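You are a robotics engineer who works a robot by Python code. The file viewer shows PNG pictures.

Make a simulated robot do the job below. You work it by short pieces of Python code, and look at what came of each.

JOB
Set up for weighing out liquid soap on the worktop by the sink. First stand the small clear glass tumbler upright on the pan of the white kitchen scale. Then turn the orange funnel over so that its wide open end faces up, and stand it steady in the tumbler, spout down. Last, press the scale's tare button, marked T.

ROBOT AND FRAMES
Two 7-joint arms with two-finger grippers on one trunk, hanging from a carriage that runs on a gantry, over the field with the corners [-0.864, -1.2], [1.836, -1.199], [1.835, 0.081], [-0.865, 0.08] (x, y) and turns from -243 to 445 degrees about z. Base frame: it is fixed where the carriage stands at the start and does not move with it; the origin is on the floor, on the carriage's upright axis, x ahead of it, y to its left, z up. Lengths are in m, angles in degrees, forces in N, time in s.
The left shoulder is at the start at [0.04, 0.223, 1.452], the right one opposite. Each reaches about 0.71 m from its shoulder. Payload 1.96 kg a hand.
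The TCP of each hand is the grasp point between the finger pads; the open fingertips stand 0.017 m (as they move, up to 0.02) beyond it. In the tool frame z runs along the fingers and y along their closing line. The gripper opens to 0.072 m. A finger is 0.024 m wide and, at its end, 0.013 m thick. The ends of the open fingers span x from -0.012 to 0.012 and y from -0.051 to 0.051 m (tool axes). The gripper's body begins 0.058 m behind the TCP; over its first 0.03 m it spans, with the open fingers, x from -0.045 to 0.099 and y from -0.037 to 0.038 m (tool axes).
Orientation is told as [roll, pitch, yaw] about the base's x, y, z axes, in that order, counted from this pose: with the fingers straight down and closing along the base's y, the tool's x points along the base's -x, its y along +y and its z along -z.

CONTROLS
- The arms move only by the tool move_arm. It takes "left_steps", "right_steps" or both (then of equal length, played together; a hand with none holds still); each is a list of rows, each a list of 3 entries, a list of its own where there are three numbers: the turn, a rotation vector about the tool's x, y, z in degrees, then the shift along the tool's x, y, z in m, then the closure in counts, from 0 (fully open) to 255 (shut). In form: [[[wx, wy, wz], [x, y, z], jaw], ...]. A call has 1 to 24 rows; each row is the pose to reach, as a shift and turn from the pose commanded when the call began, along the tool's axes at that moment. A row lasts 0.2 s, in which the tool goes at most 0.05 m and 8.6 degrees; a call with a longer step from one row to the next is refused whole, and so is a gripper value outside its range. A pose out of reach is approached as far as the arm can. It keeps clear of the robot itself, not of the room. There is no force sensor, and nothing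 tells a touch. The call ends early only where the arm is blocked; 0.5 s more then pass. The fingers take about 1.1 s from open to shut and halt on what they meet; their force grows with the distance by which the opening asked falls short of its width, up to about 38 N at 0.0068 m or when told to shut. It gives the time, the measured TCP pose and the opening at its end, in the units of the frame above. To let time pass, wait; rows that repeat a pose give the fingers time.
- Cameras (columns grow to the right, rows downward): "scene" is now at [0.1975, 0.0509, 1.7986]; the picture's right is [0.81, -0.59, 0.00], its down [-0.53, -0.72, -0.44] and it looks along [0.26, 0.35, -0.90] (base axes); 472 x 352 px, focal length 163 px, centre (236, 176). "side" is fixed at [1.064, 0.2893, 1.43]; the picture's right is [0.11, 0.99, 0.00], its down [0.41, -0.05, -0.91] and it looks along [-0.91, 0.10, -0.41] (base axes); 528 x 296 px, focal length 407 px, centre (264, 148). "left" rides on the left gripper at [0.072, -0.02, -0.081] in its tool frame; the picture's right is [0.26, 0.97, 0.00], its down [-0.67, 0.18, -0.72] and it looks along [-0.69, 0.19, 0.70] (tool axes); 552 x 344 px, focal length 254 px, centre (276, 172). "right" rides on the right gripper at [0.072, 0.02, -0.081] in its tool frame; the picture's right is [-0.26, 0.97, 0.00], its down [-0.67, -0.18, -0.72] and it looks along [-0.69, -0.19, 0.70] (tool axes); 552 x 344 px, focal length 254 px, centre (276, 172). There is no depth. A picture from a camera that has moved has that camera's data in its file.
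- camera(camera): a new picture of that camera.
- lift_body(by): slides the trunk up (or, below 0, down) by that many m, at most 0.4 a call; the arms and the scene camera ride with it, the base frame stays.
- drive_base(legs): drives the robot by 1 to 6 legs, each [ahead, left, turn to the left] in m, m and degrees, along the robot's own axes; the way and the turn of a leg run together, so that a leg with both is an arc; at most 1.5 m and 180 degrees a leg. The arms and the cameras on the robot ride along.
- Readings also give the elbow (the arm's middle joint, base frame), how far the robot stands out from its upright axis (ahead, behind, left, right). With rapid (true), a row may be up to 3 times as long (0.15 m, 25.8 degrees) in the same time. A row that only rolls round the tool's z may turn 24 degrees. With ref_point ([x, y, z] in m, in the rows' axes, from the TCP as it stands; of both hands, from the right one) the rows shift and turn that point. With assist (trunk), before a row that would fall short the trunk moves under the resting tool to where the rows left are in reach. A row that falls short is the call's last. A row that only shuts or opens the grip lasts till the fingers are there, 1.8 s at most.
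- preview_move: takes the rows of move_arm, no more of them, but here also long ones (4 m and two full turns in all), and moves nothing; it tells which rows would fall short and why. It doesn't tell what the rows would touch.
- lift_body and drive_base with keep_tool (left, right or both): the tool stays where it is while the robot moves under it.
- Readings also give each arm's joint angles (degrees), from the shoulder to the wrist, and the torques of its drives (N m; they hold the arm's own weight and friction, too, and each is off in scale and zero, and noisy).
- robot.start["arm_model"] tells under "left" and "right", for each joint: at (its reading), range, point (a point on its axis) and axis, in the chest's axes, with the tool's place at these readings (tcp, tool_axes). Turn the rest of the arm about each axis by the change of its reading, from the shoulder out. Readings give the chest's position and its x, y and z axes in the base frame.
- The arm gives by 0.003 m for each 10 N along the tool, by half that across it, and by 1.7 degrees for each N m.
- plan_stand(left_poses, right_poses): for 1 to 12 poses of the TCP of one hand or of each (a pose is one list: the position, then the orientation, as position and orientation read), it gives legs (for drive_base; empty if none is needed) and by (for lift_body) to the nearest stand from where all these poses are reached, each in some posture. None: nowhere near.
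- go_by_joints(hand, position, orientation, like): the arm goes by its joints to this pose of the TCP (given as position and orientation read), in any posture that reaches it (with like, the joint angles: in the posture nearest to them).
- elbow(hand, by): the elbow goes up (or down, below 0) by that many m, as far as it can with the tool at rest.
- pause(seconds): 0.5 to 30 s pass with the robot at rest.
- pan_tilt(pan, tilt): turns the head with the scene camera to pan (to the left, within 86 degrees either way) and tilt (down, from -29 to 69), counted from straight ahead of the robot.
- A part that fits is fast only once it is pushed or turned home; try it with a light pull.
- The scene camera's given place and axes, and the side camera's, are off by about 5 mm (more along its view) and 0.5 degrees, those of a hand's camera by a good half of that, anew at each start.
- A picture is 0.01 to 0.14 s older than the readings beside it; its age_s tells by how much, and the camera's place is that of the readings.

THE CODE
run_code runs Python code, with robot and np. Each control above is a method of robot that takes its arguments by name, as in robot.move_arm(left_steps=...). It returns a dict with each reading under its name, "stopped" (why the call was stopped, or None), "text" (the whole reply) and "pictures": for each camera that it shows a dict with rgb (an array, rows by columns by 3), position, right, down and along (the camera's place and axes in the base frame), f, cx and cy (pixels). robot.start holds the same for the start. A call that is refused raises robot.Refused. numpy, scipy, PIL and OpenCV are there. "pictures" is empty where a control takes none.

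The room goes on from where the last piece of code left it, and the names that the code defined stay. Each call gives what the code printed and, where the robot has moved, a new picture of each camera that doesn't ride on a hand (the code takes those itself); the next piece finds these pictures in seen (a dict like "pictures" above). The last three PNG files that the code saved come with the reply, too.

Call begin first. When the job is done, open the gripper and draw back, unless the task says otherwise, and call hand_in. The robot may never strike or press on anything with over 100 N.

Request:
begin()

```text
The code runs in /workdir/runs/start0.
clock: 0.0
left_position: [0.3401, 0.3791, 1.2127]
left_orientation: [0.0, 0.0, 0.1]
left_opening: 0.0719
left_joint angles: [133.1, 6.0, -33.6, 111.2, -22.1, -23.5, -18.9]
left_joint torques: [11.61, -3.13, -2.78, -1.75, -0.02, -0.05, 0.02]
left_elbow: [0.243, 0.2652, 1.6102]
right_position: [0.308, 0.0534, 1.3155]
right_orientation: [0.1, 0.1, 0.0]
right_opening: 0.0722
right_joint angles: [134.7, -10.8, 66.2, 95.7, 51.5, -40.3, 21.2]
right_joint torques: [9.86, 5.41, 3.48, -3.39, -0.06, 0.11, 0.32]
right_elbow: [0.2241, -0.1524, 1.6224]
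trunk travel left (down, up): [-0.775, 0.065]
robot x, y, heading: [-0.0006, -0.0022, 0.3]
stands out: [0.386, 0.094, 0.431, 0.282]
chest position: [-0.0007, 0.0007, 1.4521]
chest axes: [[1.0, 0.0, 0.0], [0.0, 1.0, 0.0], [0.0, 0.0, 1.0]]
head pan, tilt: [53.6, 64.2]
at 0 s; pictures: scene, side
```

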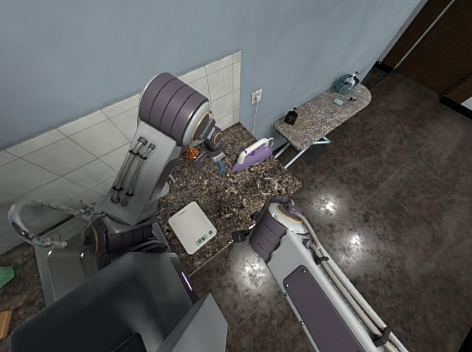

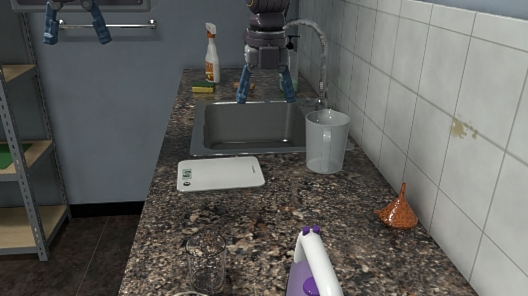

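```python
import numpy as np, cv2, json
from PIL import Image
def show(p,name,scale=2,crop=None):
    im=Image.fromarray(p['rgb'] if isinstance(p,dict) else p)
    if crop: im=im.crop(crop)
    im=im.resize((int(im.width*scale),int(im.height*scale)),Image.LANCZOS)
    im.save(name)
print(robot.start.keys())
print(robot.start['arm_model'])
pl=robot.camera(camera='left')['pictures']['left']
pr=robot.camera(camera='right')['pictures']['right']
ps=robot.camera(camera='side')['pictures']['side']
for p in (pl,pr,ps): print({k:v for k,v in p.items() if k!='rgb'})
show(pl,'l.png');show(pr,'r.png');show(ps,'s.png',2.5)
```

```text
dict_keys(['stopped', 'text', 'clock', 'left_position', 'left_orientation', 'left_opening', 'left_joint angles', 'left_joint torques', 'left_elbow', 'right_position', 'right_orientation', 'right_opening', 'right_joint angles', 'right_joint torques', 'right_elbow', 'trunk travel left (down, up)', 'robot x, y, heading', 'stands out', 'chest position', 'chest axes', 'head pan, tilt', 'pictures', 'arm_model'])
{'left': {'at': [133.11, 5.98, -33.58, 111.25, -22.06, -23.51, -18.86], 'range': [[-66.0, 170.0], [-23.0, 147.0], [-147.0, 147.0], [2.0, 144.0], [-84.0, 84.0], [-115.0, 115.0], [-172.0, 172.0]], 'point': [[0.04, 0.1579, 0.0], [0.04, 0.2227, 0.0], [0.0968, 0.2308, 0.0532], [0.2439, 0.2651, 0.1591], [0.3145, 0.3702, -0.0032], [0.3407, 0.3792, -0.0668], [0.3407, 0.3792, -0.1218]], 'axis': [[0.0, -1.0, 0.0], [-0.6834, 0.0, 0.7301], [-0.7261, -0.1042, -0.6796], [-0.4414, 0.8285, 0.3445], [0.8678, 0.2965, 0.3988], [0.3233, -0.9463, -0.0001], [0.0001, 0.0, 1.0]], 'slides': [False, False, False, False, False, False, False], 'tcp': [0.3407, 0.3792, -0.2398], 'tool_axes': [[-1.0, -0.0001, 0.0001], [-0.0001, 1.0, 0.0], [-0.0001, 0.0, -1.0]]}, 'right': {'at': [134.73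, -10.79, 66.17, 95.73, 51.52, -40.32, 21.2], 'range': [[-66.0, 170.0], [-23.0, 147.0], [-147.0, 147.0], [2.0, 144.0], [-84.0, 84.0], [-115.0, 115.0], [-172.0, 172.0]], 'point': [[0.04, -0.1579, 0.0], [0.04, -0.2227, 0.0], [0.0946, -0.208, 0.0541], [0.2264, -0.149, 0.1688], [0.2649, 0.0373, 0.09], [0.3068, 0.0535, 0.0371], [0.3068, 0.0535, -0.0179]], 'axis': [[0.0, -1.0, 0.0], [0.7037, 0.0, -0.7105], [0.6979, 0.1872, 0.6913], [-0.6975, 0.3968, 0.5967], [-0.7107, -0.2759, -0.6472], [0.3618, -0.9322, 0.0001], [0.0001, -0.0001, -1.0]], 'slides': [False, False, False, False, False, False, False], 'tcp': [0.3068, 0.0535, -0.1359], 'tool_axes': [[-1.0, -0.0002, -0.0001], [-0.0002, 1.0, -0.0001], [0.0001, -0.0001, -1.0]]}}
{'position': array([0.2689, 0.3596, 1.2921]), 'right': array([-2.609e-01,  9.654e-01, -9.000e-04]), 'down': array([0.6748, 0.183 , 0.7149]), 'along': array([ 0.6903,  0.186 , -0.6992]), 'f': 253.6, 'cx': 276.0, 'cy': 172.0, 'age_s': 0.111}
{'position': array([0.2347, 0.0742, 1.3973]), 'right': array([2.625e-01, 9.649e-01, 5.000e-04]), 'down': array([ 0.6742, -0.1837,  0.7154]), 'along': array([ 0.6904, -0.1875, -0.6987]), 'f': 253.6, 'cx': 276.0, 'cy': 172.0, 'age_s': 0.104}
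{'position': array([1.064 , 0.2893, 1.43  ]), 'right': array([0.1117, 0.9937, 0.    ]), 'down': array([ 0.4073, -0.0458, -0.9121]), 'along': array([-0.9064,  0.1019, -0.4099]), 'f': 406.6, 'cx': 264.0, 'cy': 148.0, 'age_s': 0.087}
at 0 s; pictures: l.png, r.png, s.png
```

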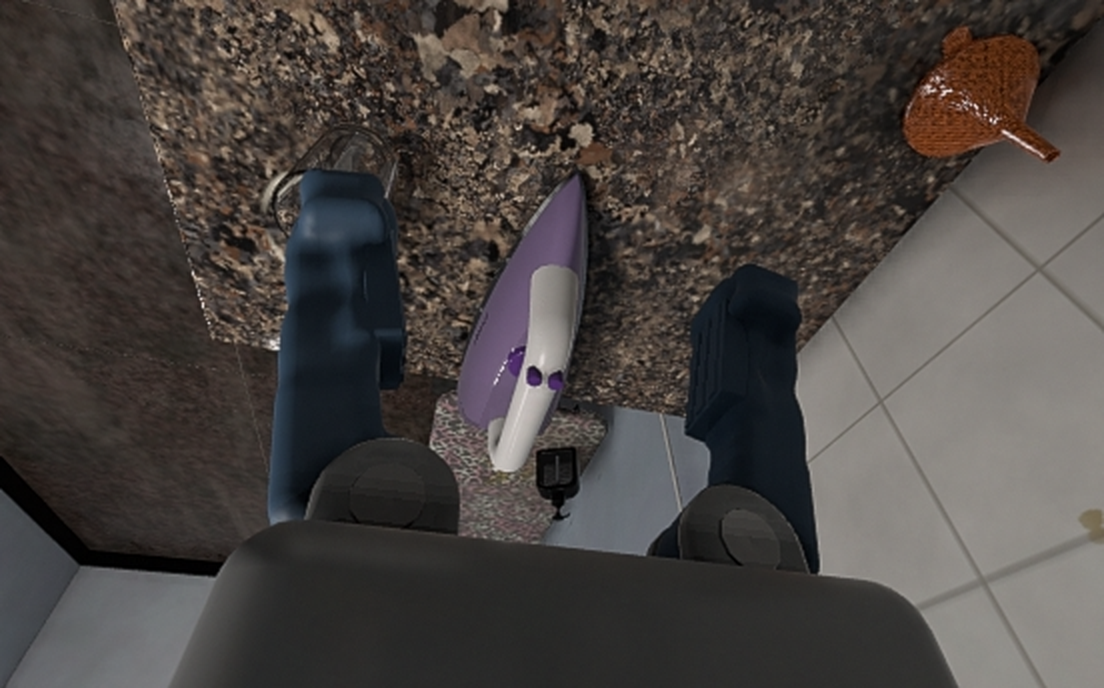

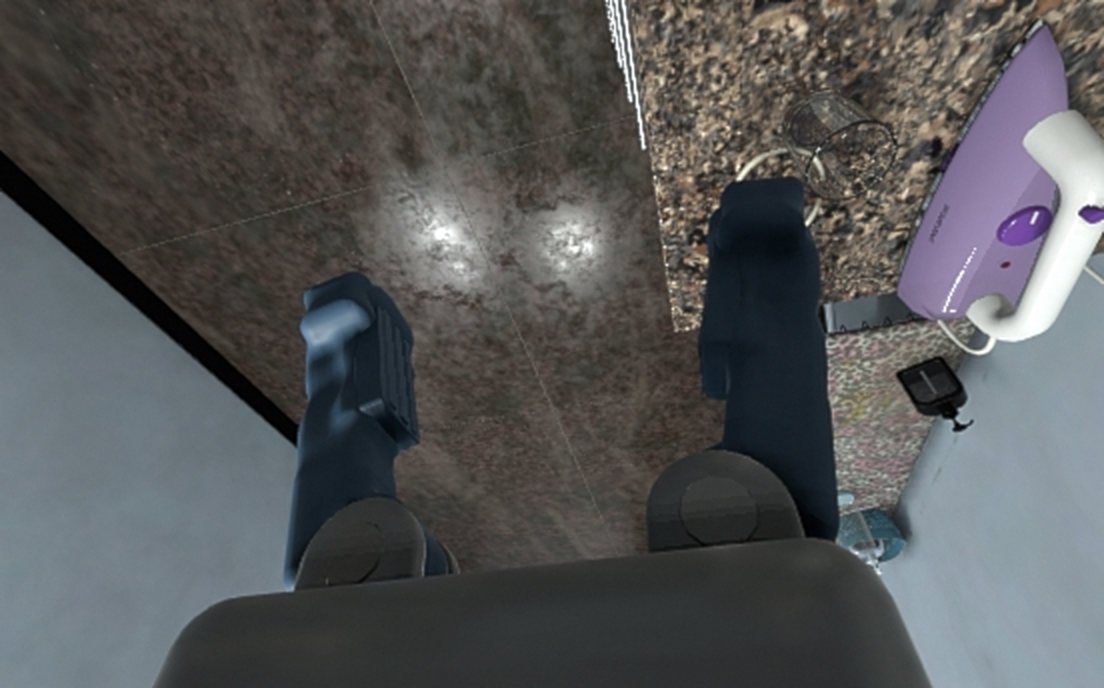

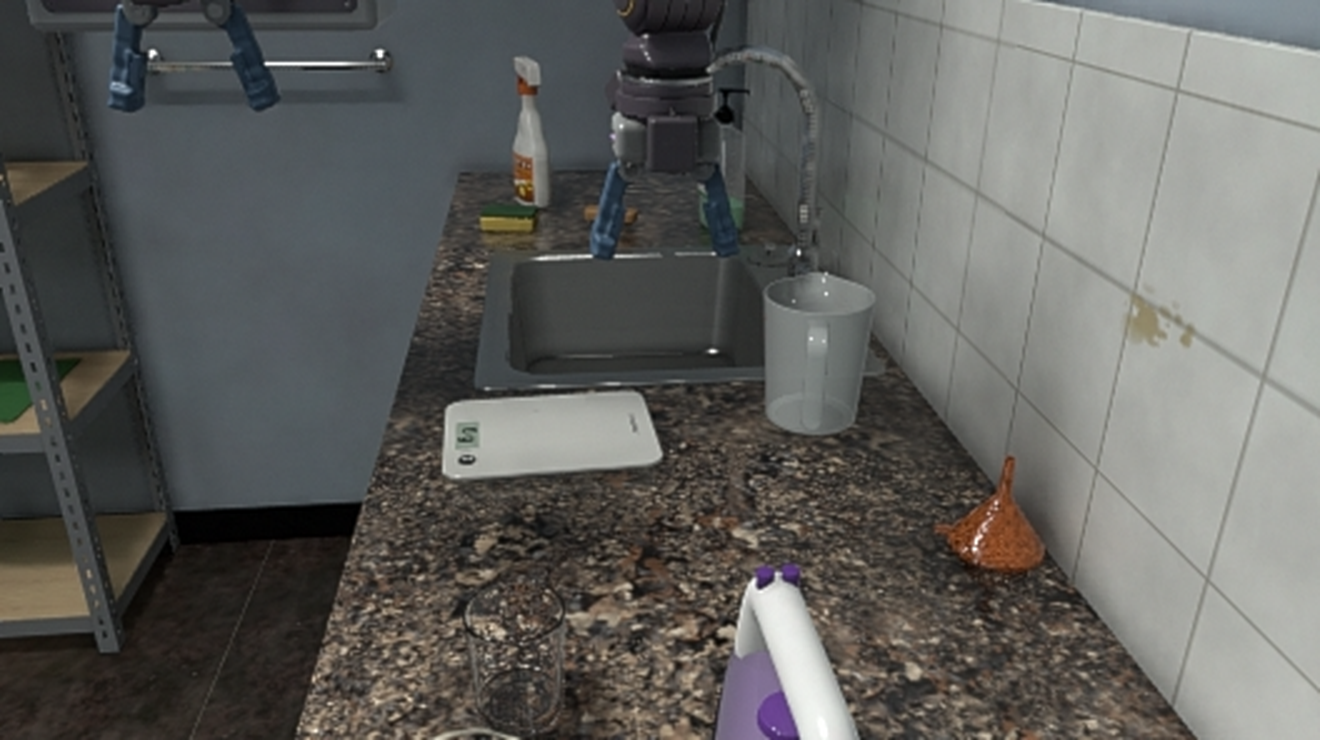

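```python
from scipy.spatial.transform import Rotation as Rot
def ray(p,u,v):
    d=np.array(p['along'])+np.array(p['right'])*(u-p['cx'])/p['f']+np.array(p['down'])*(v-p['cy'])/p['f']
    return np.array(p['position']),d/np.linalg.norm(d)
def tri(*obs):
    A=np.zeros((3,3));b=np.zeros(3);R=[]
    for p,u,v in obs:
        o,d=ray(p,u,v);M=np.eye(3)-np.outer(d,d);A+=M;b+=M@o;R.append((o,M))
    x=np.linalg.solve(A,b)
    return x.round(4),[round(float(np.linalg.norm(M@(x-o))),4) for o,M in R]
def onz(p,u,v,z):
    o,d=ray(p,u,v);return (o+d*(z-o[2])/d[2]).round(4)
def proj(p,X):
    q=np.array(X)-p['position'];z=q@p['along']
    return np.stack([p['cx']+p['f']*(q@p['right'])/z,p['cy']+p['f']*(q@p['down'])/z],-1)
print('funnel tip',tri((pl,526,77),(ps,404.4,183.6)))
print('funnel tab',tri((pl,479,16),(ps,375,211.5)))
print('iron tip',tri((pl,289,86),(pr,521.5,11)))
print('corner',tri((pl,106,169),(pr,337.5,165.5)))
print('purple btn',tri((pl,267,188),(ps,306,230)))
psc=robot.start['pictures']['scene']
show(psc,'sc.png',4,(140,110,330,290))
show(pr,'r.png',6,(350,20,480,130))
show(ps,'s.png',6,(160,140,280,296))
```

```text
funnel tip (array([0.3239, 0.683 , 0.9962]), [0.0023, 0.0023])
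funnel tab (array([0.2913, 0.6406, 0.9071]), [0.004, 0.004])
iron tip (array([0.4449, 0.4273, 0.9252]), [0.0013, 0.0013])
corner (array([0.7341, 0.1088, 0.9098]), [0.0011, 0.0011])
purple btn (array([0.5428, 0.4172, 1.0499]), [0.0028, 0.0028])
at 0 s; pictures: sc.png, r.png, s.png
```

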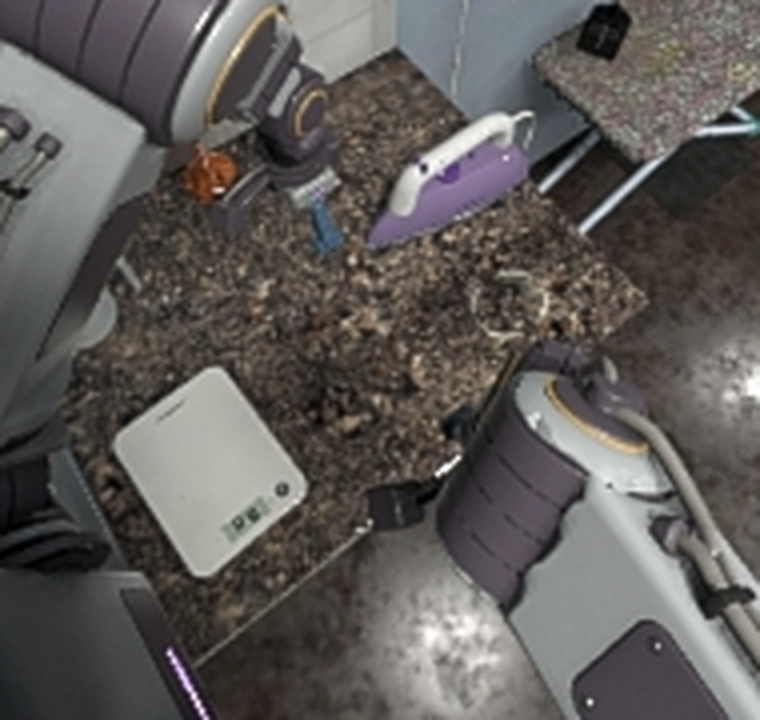

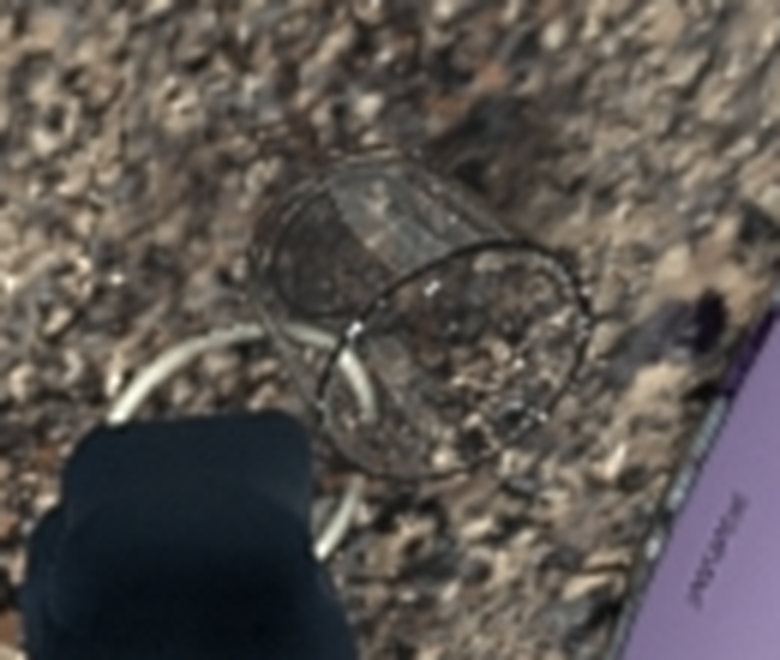

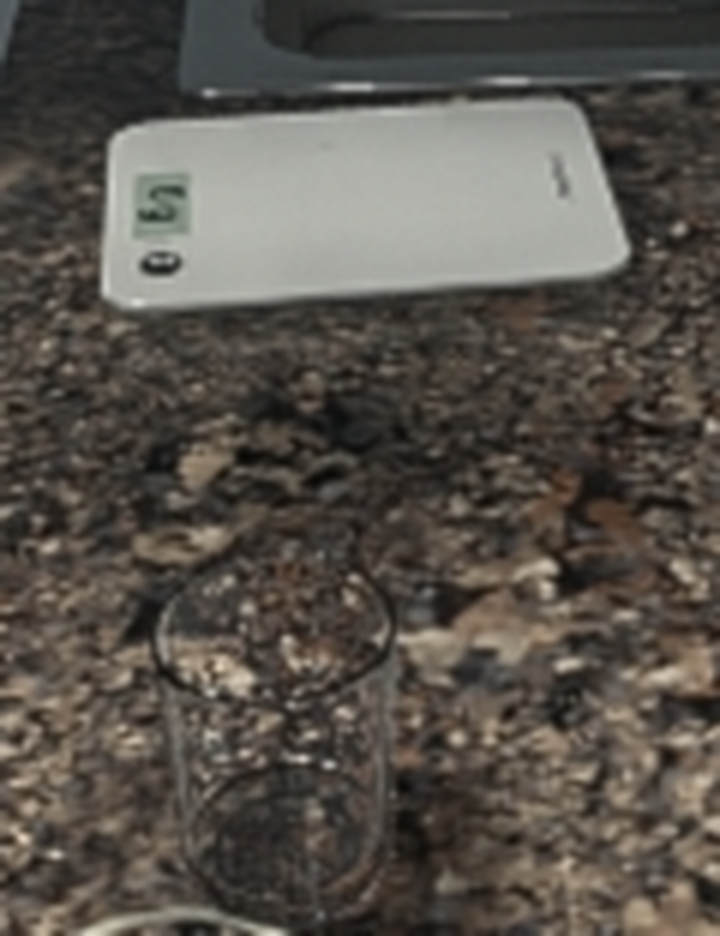

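```python
print('rim',tri((pr,425.8,80),(ps,205.8,244.7)))
print('base',tri((pr,407.5,60.8),(ps,208,281.7)))
for u,v in [(160+152/6,140+630/6),(160+398/6,140+625/6)]: print(onz(ps,u,v,0.99))
print('T',tri((psc,140+282/4,110+489/4),(ps,160+160/6,140+263/6)))
for u,v in [(115,125),(565,97),(632,268),(108,305)]: print(onz(ps,160+u/6,140+v/6,0.92))
for u,v in [(110,440),(218,363),(311,490),(200,582)]: print(onz(psc,140+u/4,110+v/4,0.92))
for u,v in [(947,548),(1045,548),(996,571),(812,420),(1075,583),(950,420)]: print(onz(ps,u/2.5,v/2.5,0.905))
print({k:v for k,v in psc.items() if k!='rgb'})
```

```text
rim (array([0.4877, 0.258 , 0.9946]), [0.0047, 0.0047])
base (array([0.4889, 0.2572, 0.914 ]), [0.0047, 0.0047])
[0.4814 0.2183 0.99  ]
[0.487  0.2886 0.99  ]
T (array([0.1558, 0.2031, 0.9327]), [0.0068, 0.0068])
[-0.0019  0.1651  0.92  ]
[-0.009   0.3809  0.92  ]
[0.1632 0.394  0.92  ]
[0.1698 0.1753 0.92  ]
[0.0035 0.3996 0.92  ]
[0.1719 0.4066 0.92  ]
[0.183  0.1891 0.92  ]
[0.016  0.1804 0.92  ]
[0.3234 0.6344 0.905 ]
[0.3333 0.7227 0.905 ]
[0.3623 0.664  0.905 ]
[0.06   0.5759 0.905 ]
[0.3866 0.7243 0.905 ]
[0.0775 0.7316 0.905 ]
{'position': array([0.1975, 0.0509, 1.7986]), 'right': array([ 0.8051, -0.5932,  0.    ]), 'down': array([-0.5341, -0.7249, -0.4351]), 'along': array([ 0.2581,  0.3503, -0.9004]), 'f': 162.9, 'cx': 236.0, 'cy': 176.0, 'age_s': 0.104}
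at 0 s; pictures: none, as the robot has not moved
```

```python
R0=np.diag([-1.,1,-1])
def Rof(rpy): return Rot.from_euler('xyz',rpy,degrees=True).as_matrix()@R0
def rpyof(R): return Rot.from_matrix(R@R0).as_euler('xyz',degrees=True)
ST=dict(robot.start); JAW={'left':0,'right':0}
def upd(r):
    for k,v in r.items():
        if k not in('pictures','text'): ST[k]=v
    return r
def pose(h): return np.array(ST[h+'_position'],float),Rof(ST[h+'_orientation'])
def mkrows(h,p,R,jaw,dl=0.03,da=6,nmin=1):
    p0,Rr=pose(h)
    if R is None: R=Rr
    R=np.array(R,float)
    if R.shape==(3,): R=Rof(R)
    d=Rr.T@(np.array(p,float)-p0); w=Rot.from_matrix(Rr.T@R).as_rotvec(degrees=True)
    n=int(max(nmin,np.ceil(np.linalg.norm(d)/dl),np.ceil(np.linalg.norm(w)/da)))
    return [[(w*i/n).tolist(),(d*i/n).tolist(),int(jaw)] for i in range(1,n+1)]
def rep(h):
    print(h,ST[h+'_position'],ST[h+'_orientation'],'open',ST[h+'_opening'],'q',ST[h+'_joint angles'],'elb',ST[h+'_elbow'])
def prev(h,p,R):
    rows=mkrows(h,p,R,JAW[h])
    if len(rows)>24:
        n=len(rows); rows=[rows[int(round((i+1)*n/24))-1] for i in range(24)]
    return robot.preview_move(**{h+'_steps':rows})
def goto(h,p,R=None,jaw=None,dl=0.03,da=6,fix=True,quiet=False,**kw):
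    if jaw is not None: JAW[h]=jaw
    if R is None: R=pose(h)[1]
    for it in range(8):
        rows=mkrows(h,p,R,JAW[h],dl,da)
        r=upd(robot.move_arm(**{h+'_steps':rows[:24]},**kw))
        if r['stopped']:
            print('STOPPED',r['stopped']); rep(h); return False
        if len(rows)<=24: break
    err=np.linalg.norm(pose(h)[0]-np.array(p))
    if err>0.008: print('SHORT',err,r['text']); return False
    if fix and err>0.0012:
        r=upd(robot.move_arm(**{h+'_steps':mkrows(h,p,R,JAW[h],dl,da)}))
    if not quiet: rep(h)
    return True
def grip(h,jaw,n=1):
    JAW[h]=jaw
    r=upd(robot.move_arm(**{h+'_steps':[[[0,0,0],[0,0,0],int(jaw)]]*n})); rep(h); return r
def cam(c):
    r=upd(robot.camera(camera=c)); return r['pictures'][c]
print(prev('left',[0.30,0.52,1.13],[0,0,65])['text'])
```

```text
every row is in reach
at 0 s; pictures: scene, side
```

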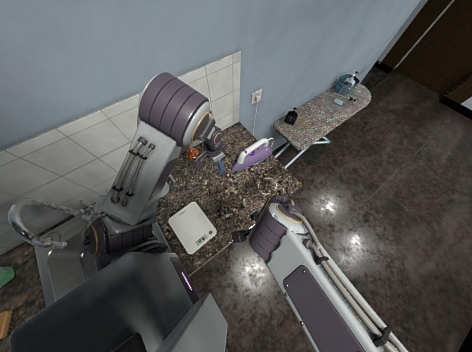

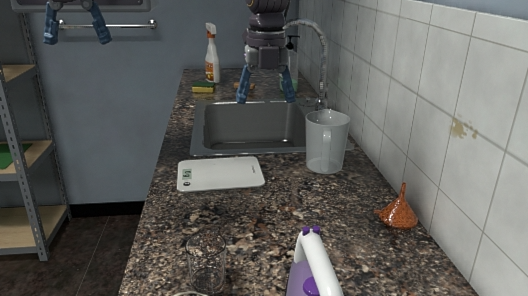

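```python
goto('left',[0.30,0.54,1.13],[0,0,65])
f1=cam('left'); show(f1,'l.png',2)
c=proj(f1,[0.325,0.68,0.94]); print(c)
show(f1,'lc.png',6,(int(c[0]-80),max(0,int(c[1]-70)),int(c[0]+80),int(c[1]+70)))
```

```text
left [0.2993, 0.541, 1.1294] [-0.1, 0.0, 64.9] open 0.0719 q [119.5, 40.9, -31.6, 82.5, -12.1, -29.2, 21.7] elb [0.2159, 0.4037, 1.5251]
[275.26817352 141.38913485]
at 4 s; pictures: scene, side, l.png, lc.png
```

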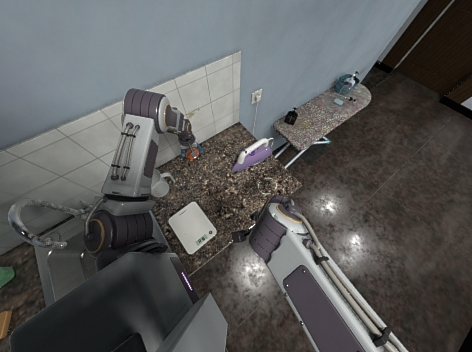

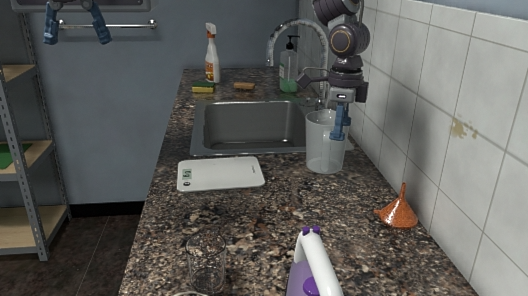

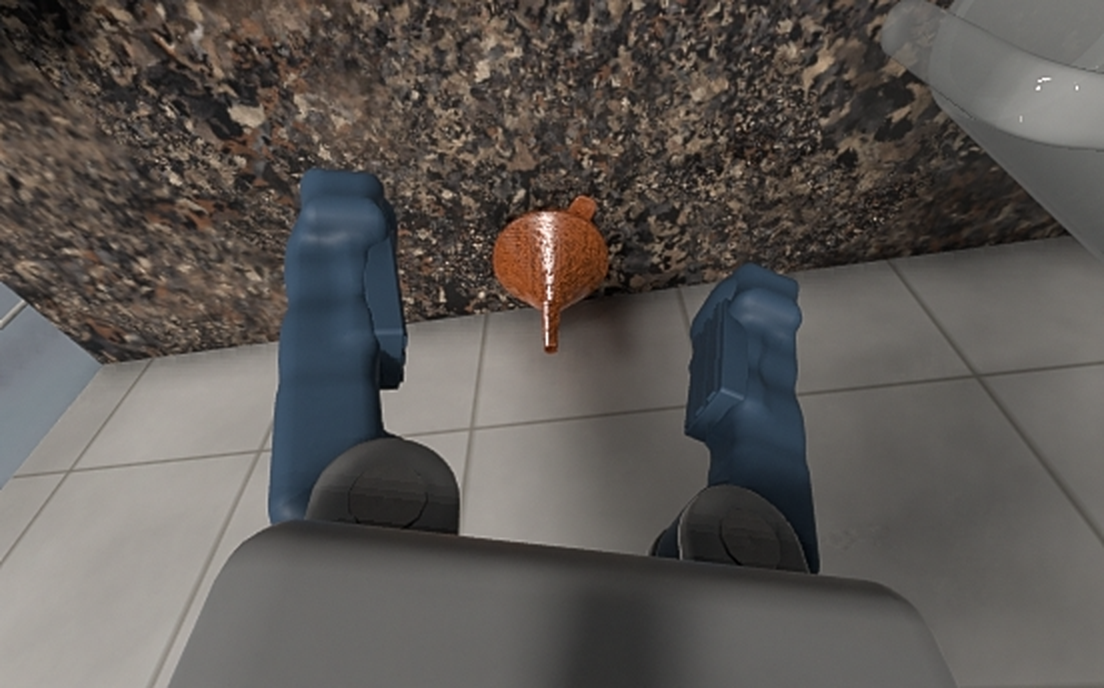

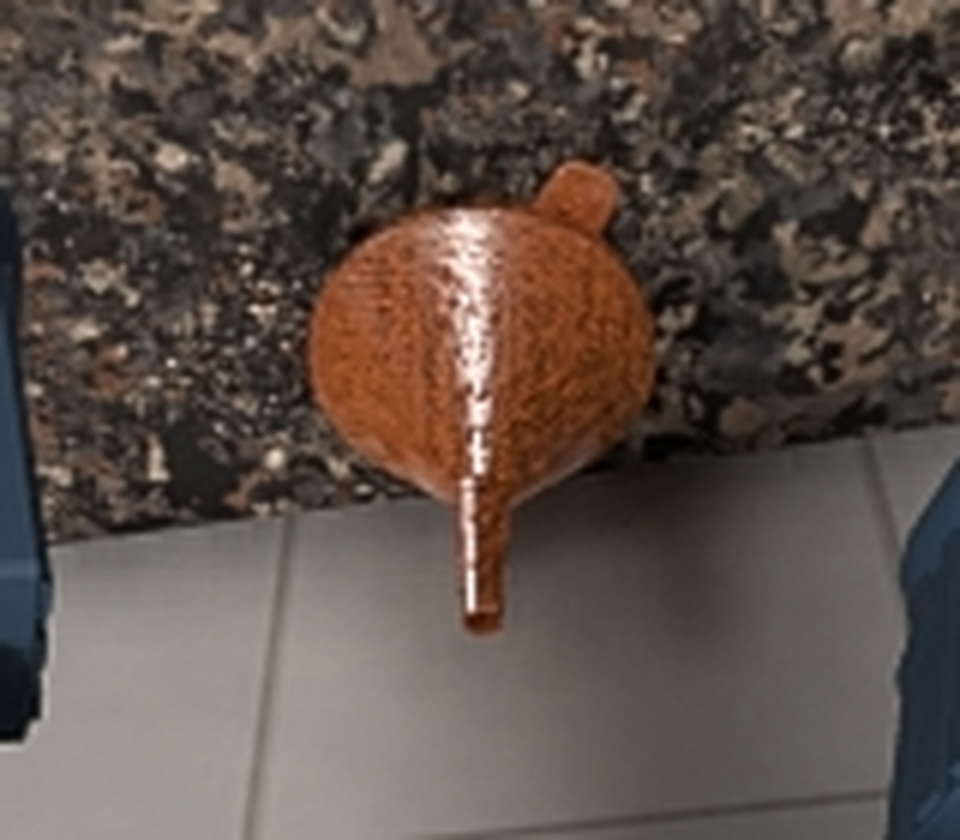

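```python
ox,oy=195,71
print('tip',tri((pl,526,77),(f1,ox+484/6,oy+620/6)))
print('tab',tri((pl,479,16),(f1,ox+592/6,oy+172/6)))
for u,v in [(308,350),(655,340),(480,208)]: print(onz(f1,ox+u/6,oy+v/6,0.907))
for u,v in [(103,364),(485,314),(680,288),(891,261)]: print('wall',onz(f1,u/2,v/2,0.905))
# feature-based plane height
def planefit(a,b,z0=0.905,box=(-0.1,0.7,0.13,0.72)):
    s=cv2.SIFT_create(4000)
    ga,gb=[cv2.resize(cv2.cvtColor(x['rgb'],cv2.COLOR_RGB2GRAY),None,fx=2,fy=2) for x in (a,b)]
    ka,da=s.detectAndCompute(ga,None);kb,db=s.detectAndCompute(gb,None)
    out=[]
    for m,n in cv2.BFMatcher().knnMatch(da,db,k=2):
        if m.distance<0.8*n.distance:
            ua,va=(np.array(ka[m.queryIdx].pt)+.5)/2;ub,vb=(np.array(kb[m.trainIdx].pt)+.5)/2
            x,e=tri((a,ua,va),(b,ub,vb))
            if e[0]<0.005 and abs(x[2]-z0)<0.03: out.append([*x,e[0]])
    return np.array(out)
o=planefit(pl,pr);print(len(o),np.median(o,0) if len(o) else '')
o=planefit(pl,f1);print(len(o),np.median(o,0) if len(o) else '')
```

```text
tip (array([0.3229, 0.6754, 1.0063]), [0.0007, 0.0007])
tab (array([0.2916, 0.6299, 0.9275]), [0.0015, 0.0015])
[0.3672 0.6767 0.907 ]
[0.2841 0.6884 0.907 ]
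[0.3193 0.6458 0.907 ]
wall [0.74   0.7289 0.905 ]
wall [0.3878 0.73   0.905 ]
wall [0.2327 0.7299 0.905 ]
wall [0.0802 0.731  0.905 ]
62 [0.58465 0.33385 0.91235 0.0018 ]
148 [3.8995e-01 5.5805e-01 9.1695e-01 3.0000e-04]
at 4 s; pictures: none, as the robot has not moved
```

```python
VL=[]
def snap(h,L=None):
    p=cam(h); p=dict(p); p['tcp']=pose(h)
    if L is not None: L.append(p)
    return p
pl=dict(pl); pl['tcp']=(np.array(robot.start['left_position']),Rof(robot.start['left_orientation']))
pr=dict(pr); pr['tcp']=(np.array(robot.start['right_position']),Rof(robot.start['right_orientation']))
VL.append(pl); f1=snap('left',VL)
for P,o in [([0.30,0.42,1.12],[0,0,90]),([0.30,0.36,1.12],[0,0,130]),([0.24,0.30,1.10],[0,0,165])]:
    t=prev('left',P,o)['text']; print(t)
    if 'every row' not in t: break
    goto('left',P,o); snap('left',VL)
show(VL[-1],'l.png',2); show(VL[-2],'l2.png',1.5)
```

```text
every row is in reach
left [0.3021, 0.4201, 1.1206] [-0.2, 0.0, 90.0] open 0.0719 q [125.5, 32.7, -19.4, 106.7, 1.3, -12.4, 52.4] elb [0.2296, 0.3714, 1.5578]
every row is in reach
left [0.301, 0.3601, 1.1206] [0.0, 0.0, 130.4] open 0.0719 q [126.2, 33.4, -7.0, 114.6, 13.0, -5.7, 97.3] elb [0.2295, 0.369, 1.5587]
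every row is in reach
left [0.2389, 0.3008, 1.1017] [-0.2, 0.1, 164.9] open 0.0719 q [120.7, 35.6, 1.5, 129.5, 19.3, 13.1, 138.5] elb [0.2349, 0.3741, 1.5364]
at 11 s; pictures: scene, side, l.png, l2.png
```

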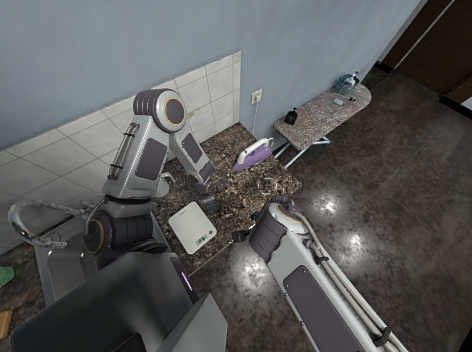

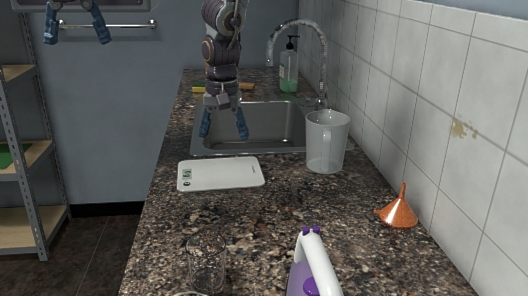

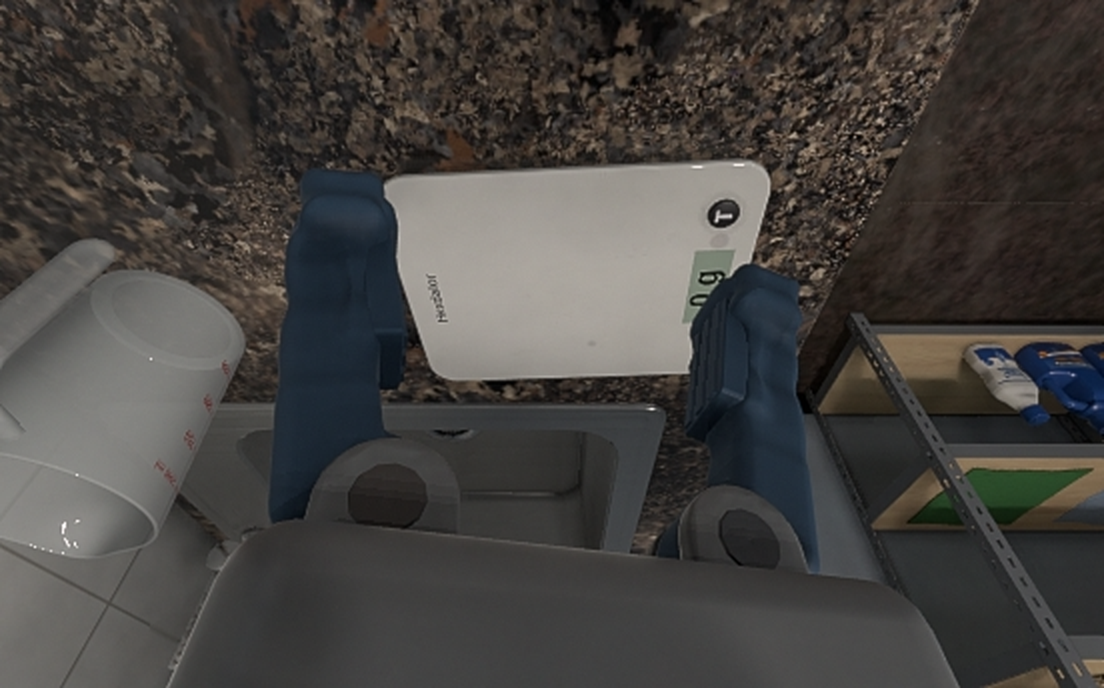

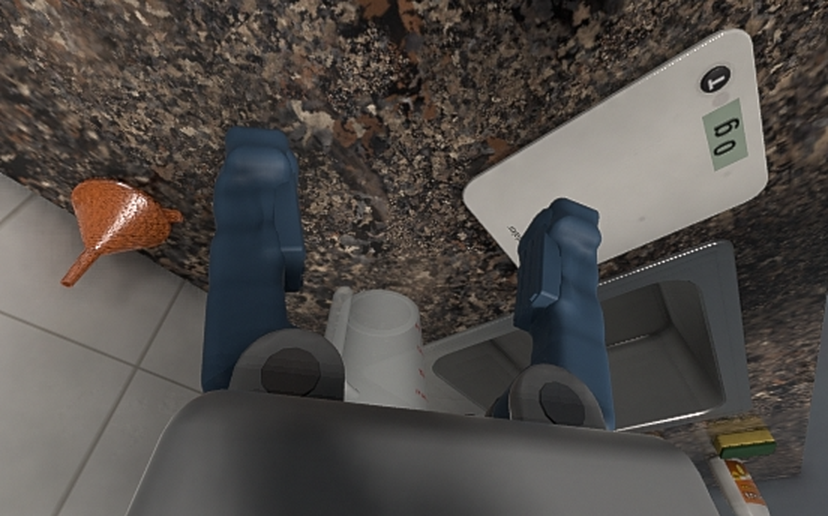

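```python
for P,o in [([0.28,0.30,1.12],[0,0,90]),([0.32,0.34,1.11],[0,0,20]),([0.36,0.33,1.10],[0,0,-40]),([0.36,0.26,1.08],[0,0,-15])]:
    t=prev('left',P,o)['text']; print(t)
    if 'every row' not in t: break
    goto('left',P,o); snap('left',VL)
show(VL[-1],'l.png',2); show(VL[-2],'l2.png',2)
```

```text
every row is in reach
left [0.2802, 0.2996, 1.1201] [0.0, -0.1, 90.2] open 0.0719 q [124.6, 24.4, -2.4, 124.5, 11.6, 2.6, 68.9] elb [0.2504, 0.331, 1.5653]
every row is in reach
left [0.3214, 0.339, 1.1095] [-0.3, -0.4, 20.1] open 0.0719 q [119.7, 18.2, -12.6, 111.2, -2.4, -6.5, -1.5] elb [0.2646, 0.3105, 1.5506]
every row is in reach
left [0.3609, 0.3309, 1.1002] [0.0, 0.4, -40.0] open 0.0719 q [112.7, 7.4, -18.1, 100.4, -14.0, -12.7, -50.8] elb [0.2886, 0.2649, 1.526]
every row is in reach
left [0.3606, 0.258, 1.0789] [-0.3, 0.0, -15.0] open 0.0719 q [110.6, 3.7, -5.2, 101.8, -3.9, -8.7, -19.6] elb [0.2904, 0.2428, 1.5183]
at 24 s; pictures: scene, side, l.png, l2.png
```

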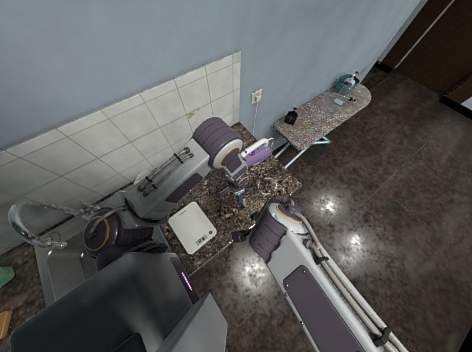

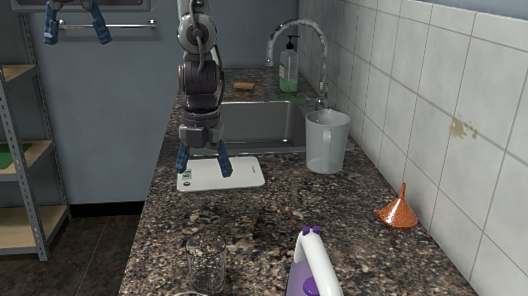

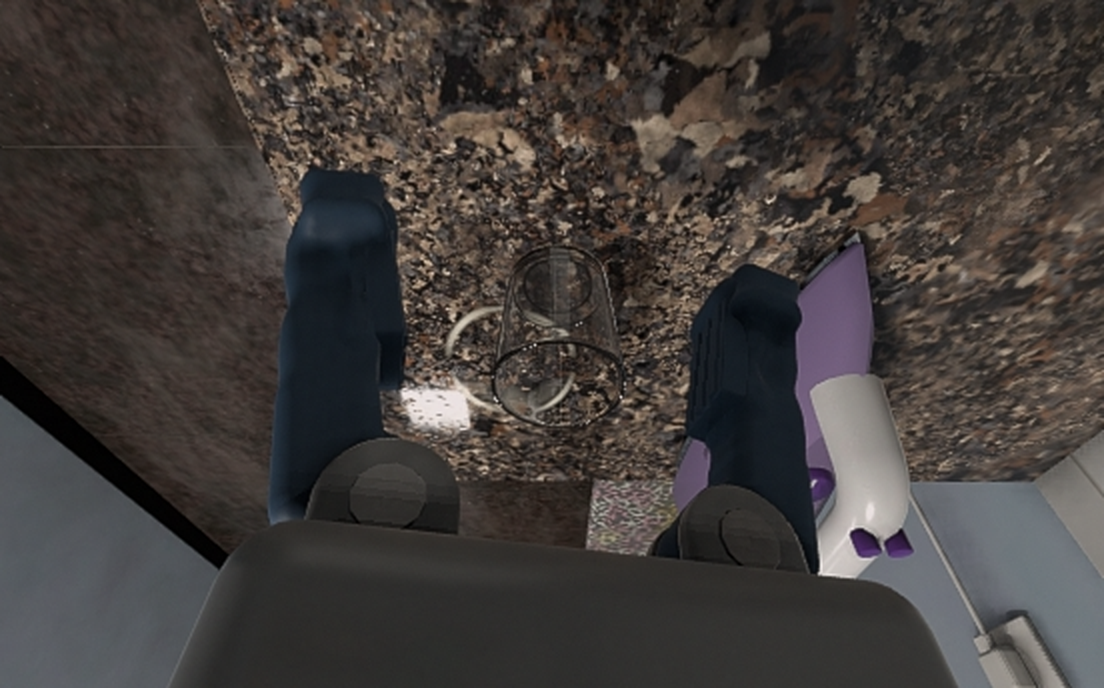

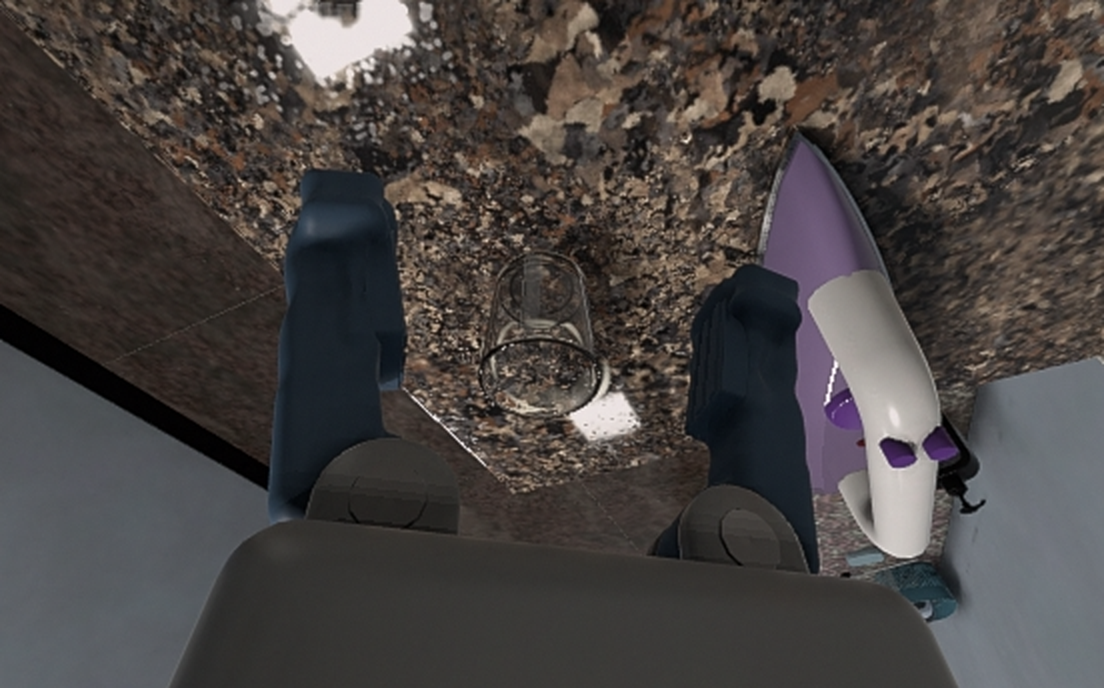

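```python
from scipy.optimize import least_squares
X0,Y0,RES=-0.1,0.10,0.001; NX,NY=850,640
def handmask(h):
    m=np.full((344,552),255,np.uint8)
    polys=[[(145,80),(197,80),(210,170),(235,250),(325,255),(340,140),(370,127),(405,135),(415,280),(490,344),(75,344),(125,255)]]
    for q in polys:
        q=np.array(q)
        if h=='right': q[:,0]=552-q[:,0]
        cv2.fillPoly(m,[q.astype(np.int32)],0)
    return m
def rect(p,z,mask=None):
    xs,ys=np.meshgrid(X0+RES*np.arange(NX),Y0+RES*np.arange(NY))
    P=np.stack([xs,ys,np.full_like(xs,z)],-1); uv=proj(p,P).astype(np.float32)-0.5
    front=((P-p['position'])@p['along'])>0.05
    g=cv2.cvtColor(p['rgb'],cv2.COLOR_RGB2GRAY)
    im=cv2.remap(g,uv[...,0],uv[...,1],cv2.INTER_CUBIC)
    if mask is None: mask=np.full(g.shape,255,np.uint8)
    m=(cv2.remap(mask,uv[...,0],uv[...,1],cv2.INTER_NEAREST)>0)&front
    return im,m
def tablemask():
    m=np.ones((NY,NX),bool)
    def box(x0,x1,y0,y1): m[max(0,int((y0-Y0)/RES)):int((y1-Y0)/RES),max(0,int((x0-X0)/RES)):int((x1-X0)/RES)]=False
    box(-.1,.19,.1,.42);box(-.1,.16,.42,.74);box(.43,.75,.1,.74);box(.27,.38,.61,.74);box(-.1,.75,.1,.125);box(-.1,.75,.715,.74)
    return m
def matches(views,z,masks,tm=None,W=15,S=14,thr=0.7):
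    rs=[rect(p,z,m) for p,m in zip(views,masks)]
    if tm is None: tm=tablemask()
    out=[]
    for i in range(len(views)):
        for j in range(i+1,len(views)):
            a,ma=rs[i];b,mb=rs[j];mm=ma&mb&tm
            a=cv2.GaussianBlur(a,(0,0),0.8);b=cv2.GaussianBlur(b,(0,0),0.8)
            for y in range(W+S,NY-W-S,22):
                for x in range(W+S,NX-W-S,22):
                    if not mm[y-W:y+W+1,x-W:x+W+1].all(): continue
                    r=cv2.matchTemplate(b[y-W-S:y+W+S+1,x-W-S:x+W+S+1],a[y-W:y+W+1,x-W:x+W+1],cv2.TM_CCOEFF_NORMED)
                    _,mx,_,(cx,cy)=cv2.minMaxLoc(r)
                    if mx<thr or min(cx,cy)==0 or max(cx,cy)==2*S: continue
                    dx=0.5*(r[cy,cx-1]-r[cy,cx+1])/(r[cy,cx-1]-2*mx+r[cy,cx+1]);dy=0.5*(r[cy-1,cx]-r[cy+1,cx])/(r[cy-1,cx]-2*mx+r[cy+1,cx])
                    A=[X0+RES*x,Y0+RES*y,z];B=[X0+RES*(x+cx-S+dx),Y0+RES*(y+cy-S+dy),z]
                    out.append([i,j,*proj(views[i],A),*proj(views[j],B)])
    return np.array(out)
def corr(p,c,e=None):
    # c: rotvec(3, deg) and shift(3) in camera axes
    M=np.stack([p['right'],p['down'],p['along']],1); U,_,Vt=np.linalg.svd(M); M=U@Vt
    q=dict(p); M2=M@Rot.from_rotvec(c[:3],degrees=True).as_matrix(); pos=p['position']+M@np.array(c[3:6])
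    if e is not None:
        M2=Rot.from_rotvec(e[:3],degrees=True).as_matrix()@M2; pos=pos+e[3:]
    q['position']=pos;q['right'],q['down'],q['along']=M2.T
    return q
def hit(p,uv,z):
    d=p['along']+np.outer((uv[:,0]-p['cx'])/p['f'],p['right'])+np.outer((uv[:,1]-p['cy'])/p['f'],p['down'])
    return p['position']+d*((z-p['position'][2])/d[:,2])[:,None]
def bundle(views,kinds,M,z0):
    ks=sorted(set(kinds));n=len(views);nk=len(ks)
    def unpack(x): return x[0],{k:x[1+6*i:7+6*i] for i,k in enumerate(ks)},x[1+6*nk:].reshape(n,6)
    def f(x):
        z,C,E=unpack(x);V=[corr(p,C[k],e) for p,k,e in zip(views,kinds,E)]
        A=np.zeros((len(M),3));B=A.copy()
        for i in range(n):
            s=M[:,0]==i;A[s]=hit(V[i],M[s,2:4],z);s=M[:,1]==i;B[s]=hit(V[i],M[s,4:6],z)
        r=((A-B)[:,:2]/0.0007).ravel(); r=r/np.sqrt(np.sqrt(1+r*r/2))
        return np.r_[r,np.concatenate([C[k]/np.array([.3]*3+[.003]*3)/(1 if k in('left','right') else 2) for k in ks]),(E/np.array([.1]*3+[.0005]*3)).ravel()]
    s=least_squares(f,np.r_[z0,np.zeros(6*nk+6*n)],x_scale=np.r_[.001,np.tile([.1]*3+[.001]*3,nk+n)])
    z,C,E=unpack(s.x);cov=np.linalg.inv(s.jac.T@s.jac)
    print('z',z,'+-',cov[0,0]**.5,'rms',np.sqrt(np.mean(s.fun[:2*len(M)]**2)))
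    for k in ks: print(k,C[k].round(4))
    print(E.round(4))
    return z,C,E
M=matches(VL,0.913,[handmask('left')]*len(VL));print(len(M))
ZT,CAL,E=bundle(VL,['left']*len(VL),M,0.913)
```

```text
650
z 0.9095495228315155 +- 0.003102388766272252 rms 0.1115842860534074
left [-0.1176 -0.0203  0.1448 -0.001   0.001   0.0008]
[[ 1.600e-03 -5.070e-02  2.730e-02  0.000e+00 -2.000e-04  4.000e-04]
 [ 9.000e-04 -8.920e-02  4.200e-02  3.000e-04 -0.000e+00  2.000e-04]
 [ 3.310e-02 -3.620e-02  1.880e-02  2.000e-04 -2.000e-04  5.000e-04]
 [-2.800e-02  6.710e-02 -8.000e-02 -1.000e-04  6.000e-04 -7.000e-04]
 [-1.074e-01  5.850e-02  6.490e-02 -1.000e-04 -1.200e-03  5.000e-04]
 [-4.330e-02 -5.850e-02 -6.170e-02  4.000e-04  5.000e-04 -7.000e-04]
 [ 1.940e-02  5.900e-02 -2.400e-02 -4.000e-04  4.000e-04 -4.000e-04]
 [ 3.580e-02  1.087e-01  1.800e-03 -6.000e-04  2.000e-04  1.000e-04]
 [-6.600e-03 -3.450e-02 -1.700e-03  2.000e-04 -1.000e-04  1.000e-04]]
at 24 s; pictures: none, as the robot has not moved
```

```python
for P,o in [([0.33,0.33,1.10],[0,30,0]),([0.33,0.36,1.10],[30,10,20]),([0.33,0.33,1.10],[-25,10,20]),([0.39,0.265,1.03],[0,-20,-5])]:
    t=prev('left',P,o)['text']; print(t)
    if 'every row' not in t: break
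    goto('left',P,o); snap('left',VL)
M=matches(VL,0.91,[handmask('left')]*len(VL));print(len(M))
ZT,CAL,E=bundle(VL,['left']*len(VL),M,0.91)
show(VL[8],'a.png',8,(230,110,330,225));show(VL[7],'b.png',8,(220,110,320,225));show(VL[-1],'c.png',2)
```

```text
every row is in reach
left [0.3314, 0.33, 1.1012] [0.0, 30.0, 0.1] open 0.0719 q [104.5, 9.9, -10.1, 81.4, -0.6, -52.2, -13.7] elb [0.2993, 0.2709, 1.4881]
every row is in reach
left [0.3302, 0.3596, 1.0994] [30.0, 9.9, 19.9] open 0.0719 q [106.0, -2.4, -10.8, 93.8, 16.9, -29.7, 8.4] elb [0.2973, 0.2161, 1.4977]
every row is in reach
left [0.3301, 0.3312, 1.0997] [-25.3, 9.9, 19.7] open 0.0719 q [113.8, 38.8, -9.7, 95.7, -17.6, -29.1, -10.2] elb [0.2339, 0.3893, 1.5114]
every row is in reach
left [0.3893, 0.2648, 1.0298] [-0.2, -20.1, -4.5] open 0.0719 q [99.2, 12.3, 0.1, 97.8, -4.1, 18.0, -17.6] elb [0.295, 0.2773, 1.468]
1772
z 0.9101306648341054 +- 0.0008195204046363821 rms 0.10150387072295193
left [-0.1774 -0.0745  0.1666 -0.0012  0.0006  0.0006]
[[ 5.300e-02 -4.550e-02  3.000e-02  0.000e+00 -1.000e-04  2.000e-04]
 [ 1.280e-02 -6.440e-02  5.040e-02  3.000e-04 -1.000e-04  3.000e-04]
 [ 2.300e-02 -1.870e-02  4.350e-02 -0.000e+00 -1.000e-04  5.000e-04]
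 [-3.510e-02  6.630e-02 -5.020e-02 -3.000e-04  5.000e-04 -7.000e-04]
 [-1.046e-01  5.990e-02  1.019e-01 -1.000e-04 -1.300e-03  6.000e-04]
 [-6.450e-02 -2.370e-02 -3.220e-02  3.000e-04  9.000e-04 -8.000e-04]
 [ 5.510e-02  8.180e-02 -1.550e-02 -3.000e-04  8.000e-04 -4.000e-04]
 [ 7.140e-02  8.410e-02 -8.300e-03 -5.000e-04  4.000e-04  2.000e-04]
 [ 4.790e-02 -3.820e-02 -9.300e-03  3.000e-04  3.000e-04  1.000e-04]
 [ 6.550e-02 -9.500e-03  4.200e-03  1.000e-04  4.000e-04  1.000e-04]
 [-2.644e-01 -3.120e-02 -1.533e-01 -1.000e-04 -9.000e-04 -2.000e-04]
 [ 3.730e-02 -8.890e-02 -3.430e-02  4.000e-04 -9.000e-04  8.000e-04]
 [-1.329e-01  6.880e-02  6.210e-02 -1.000e-04 -0.000e+00 -7.000e-04]]
at 33 s; pictures: scene, side, a.png, b.png, c.png
```

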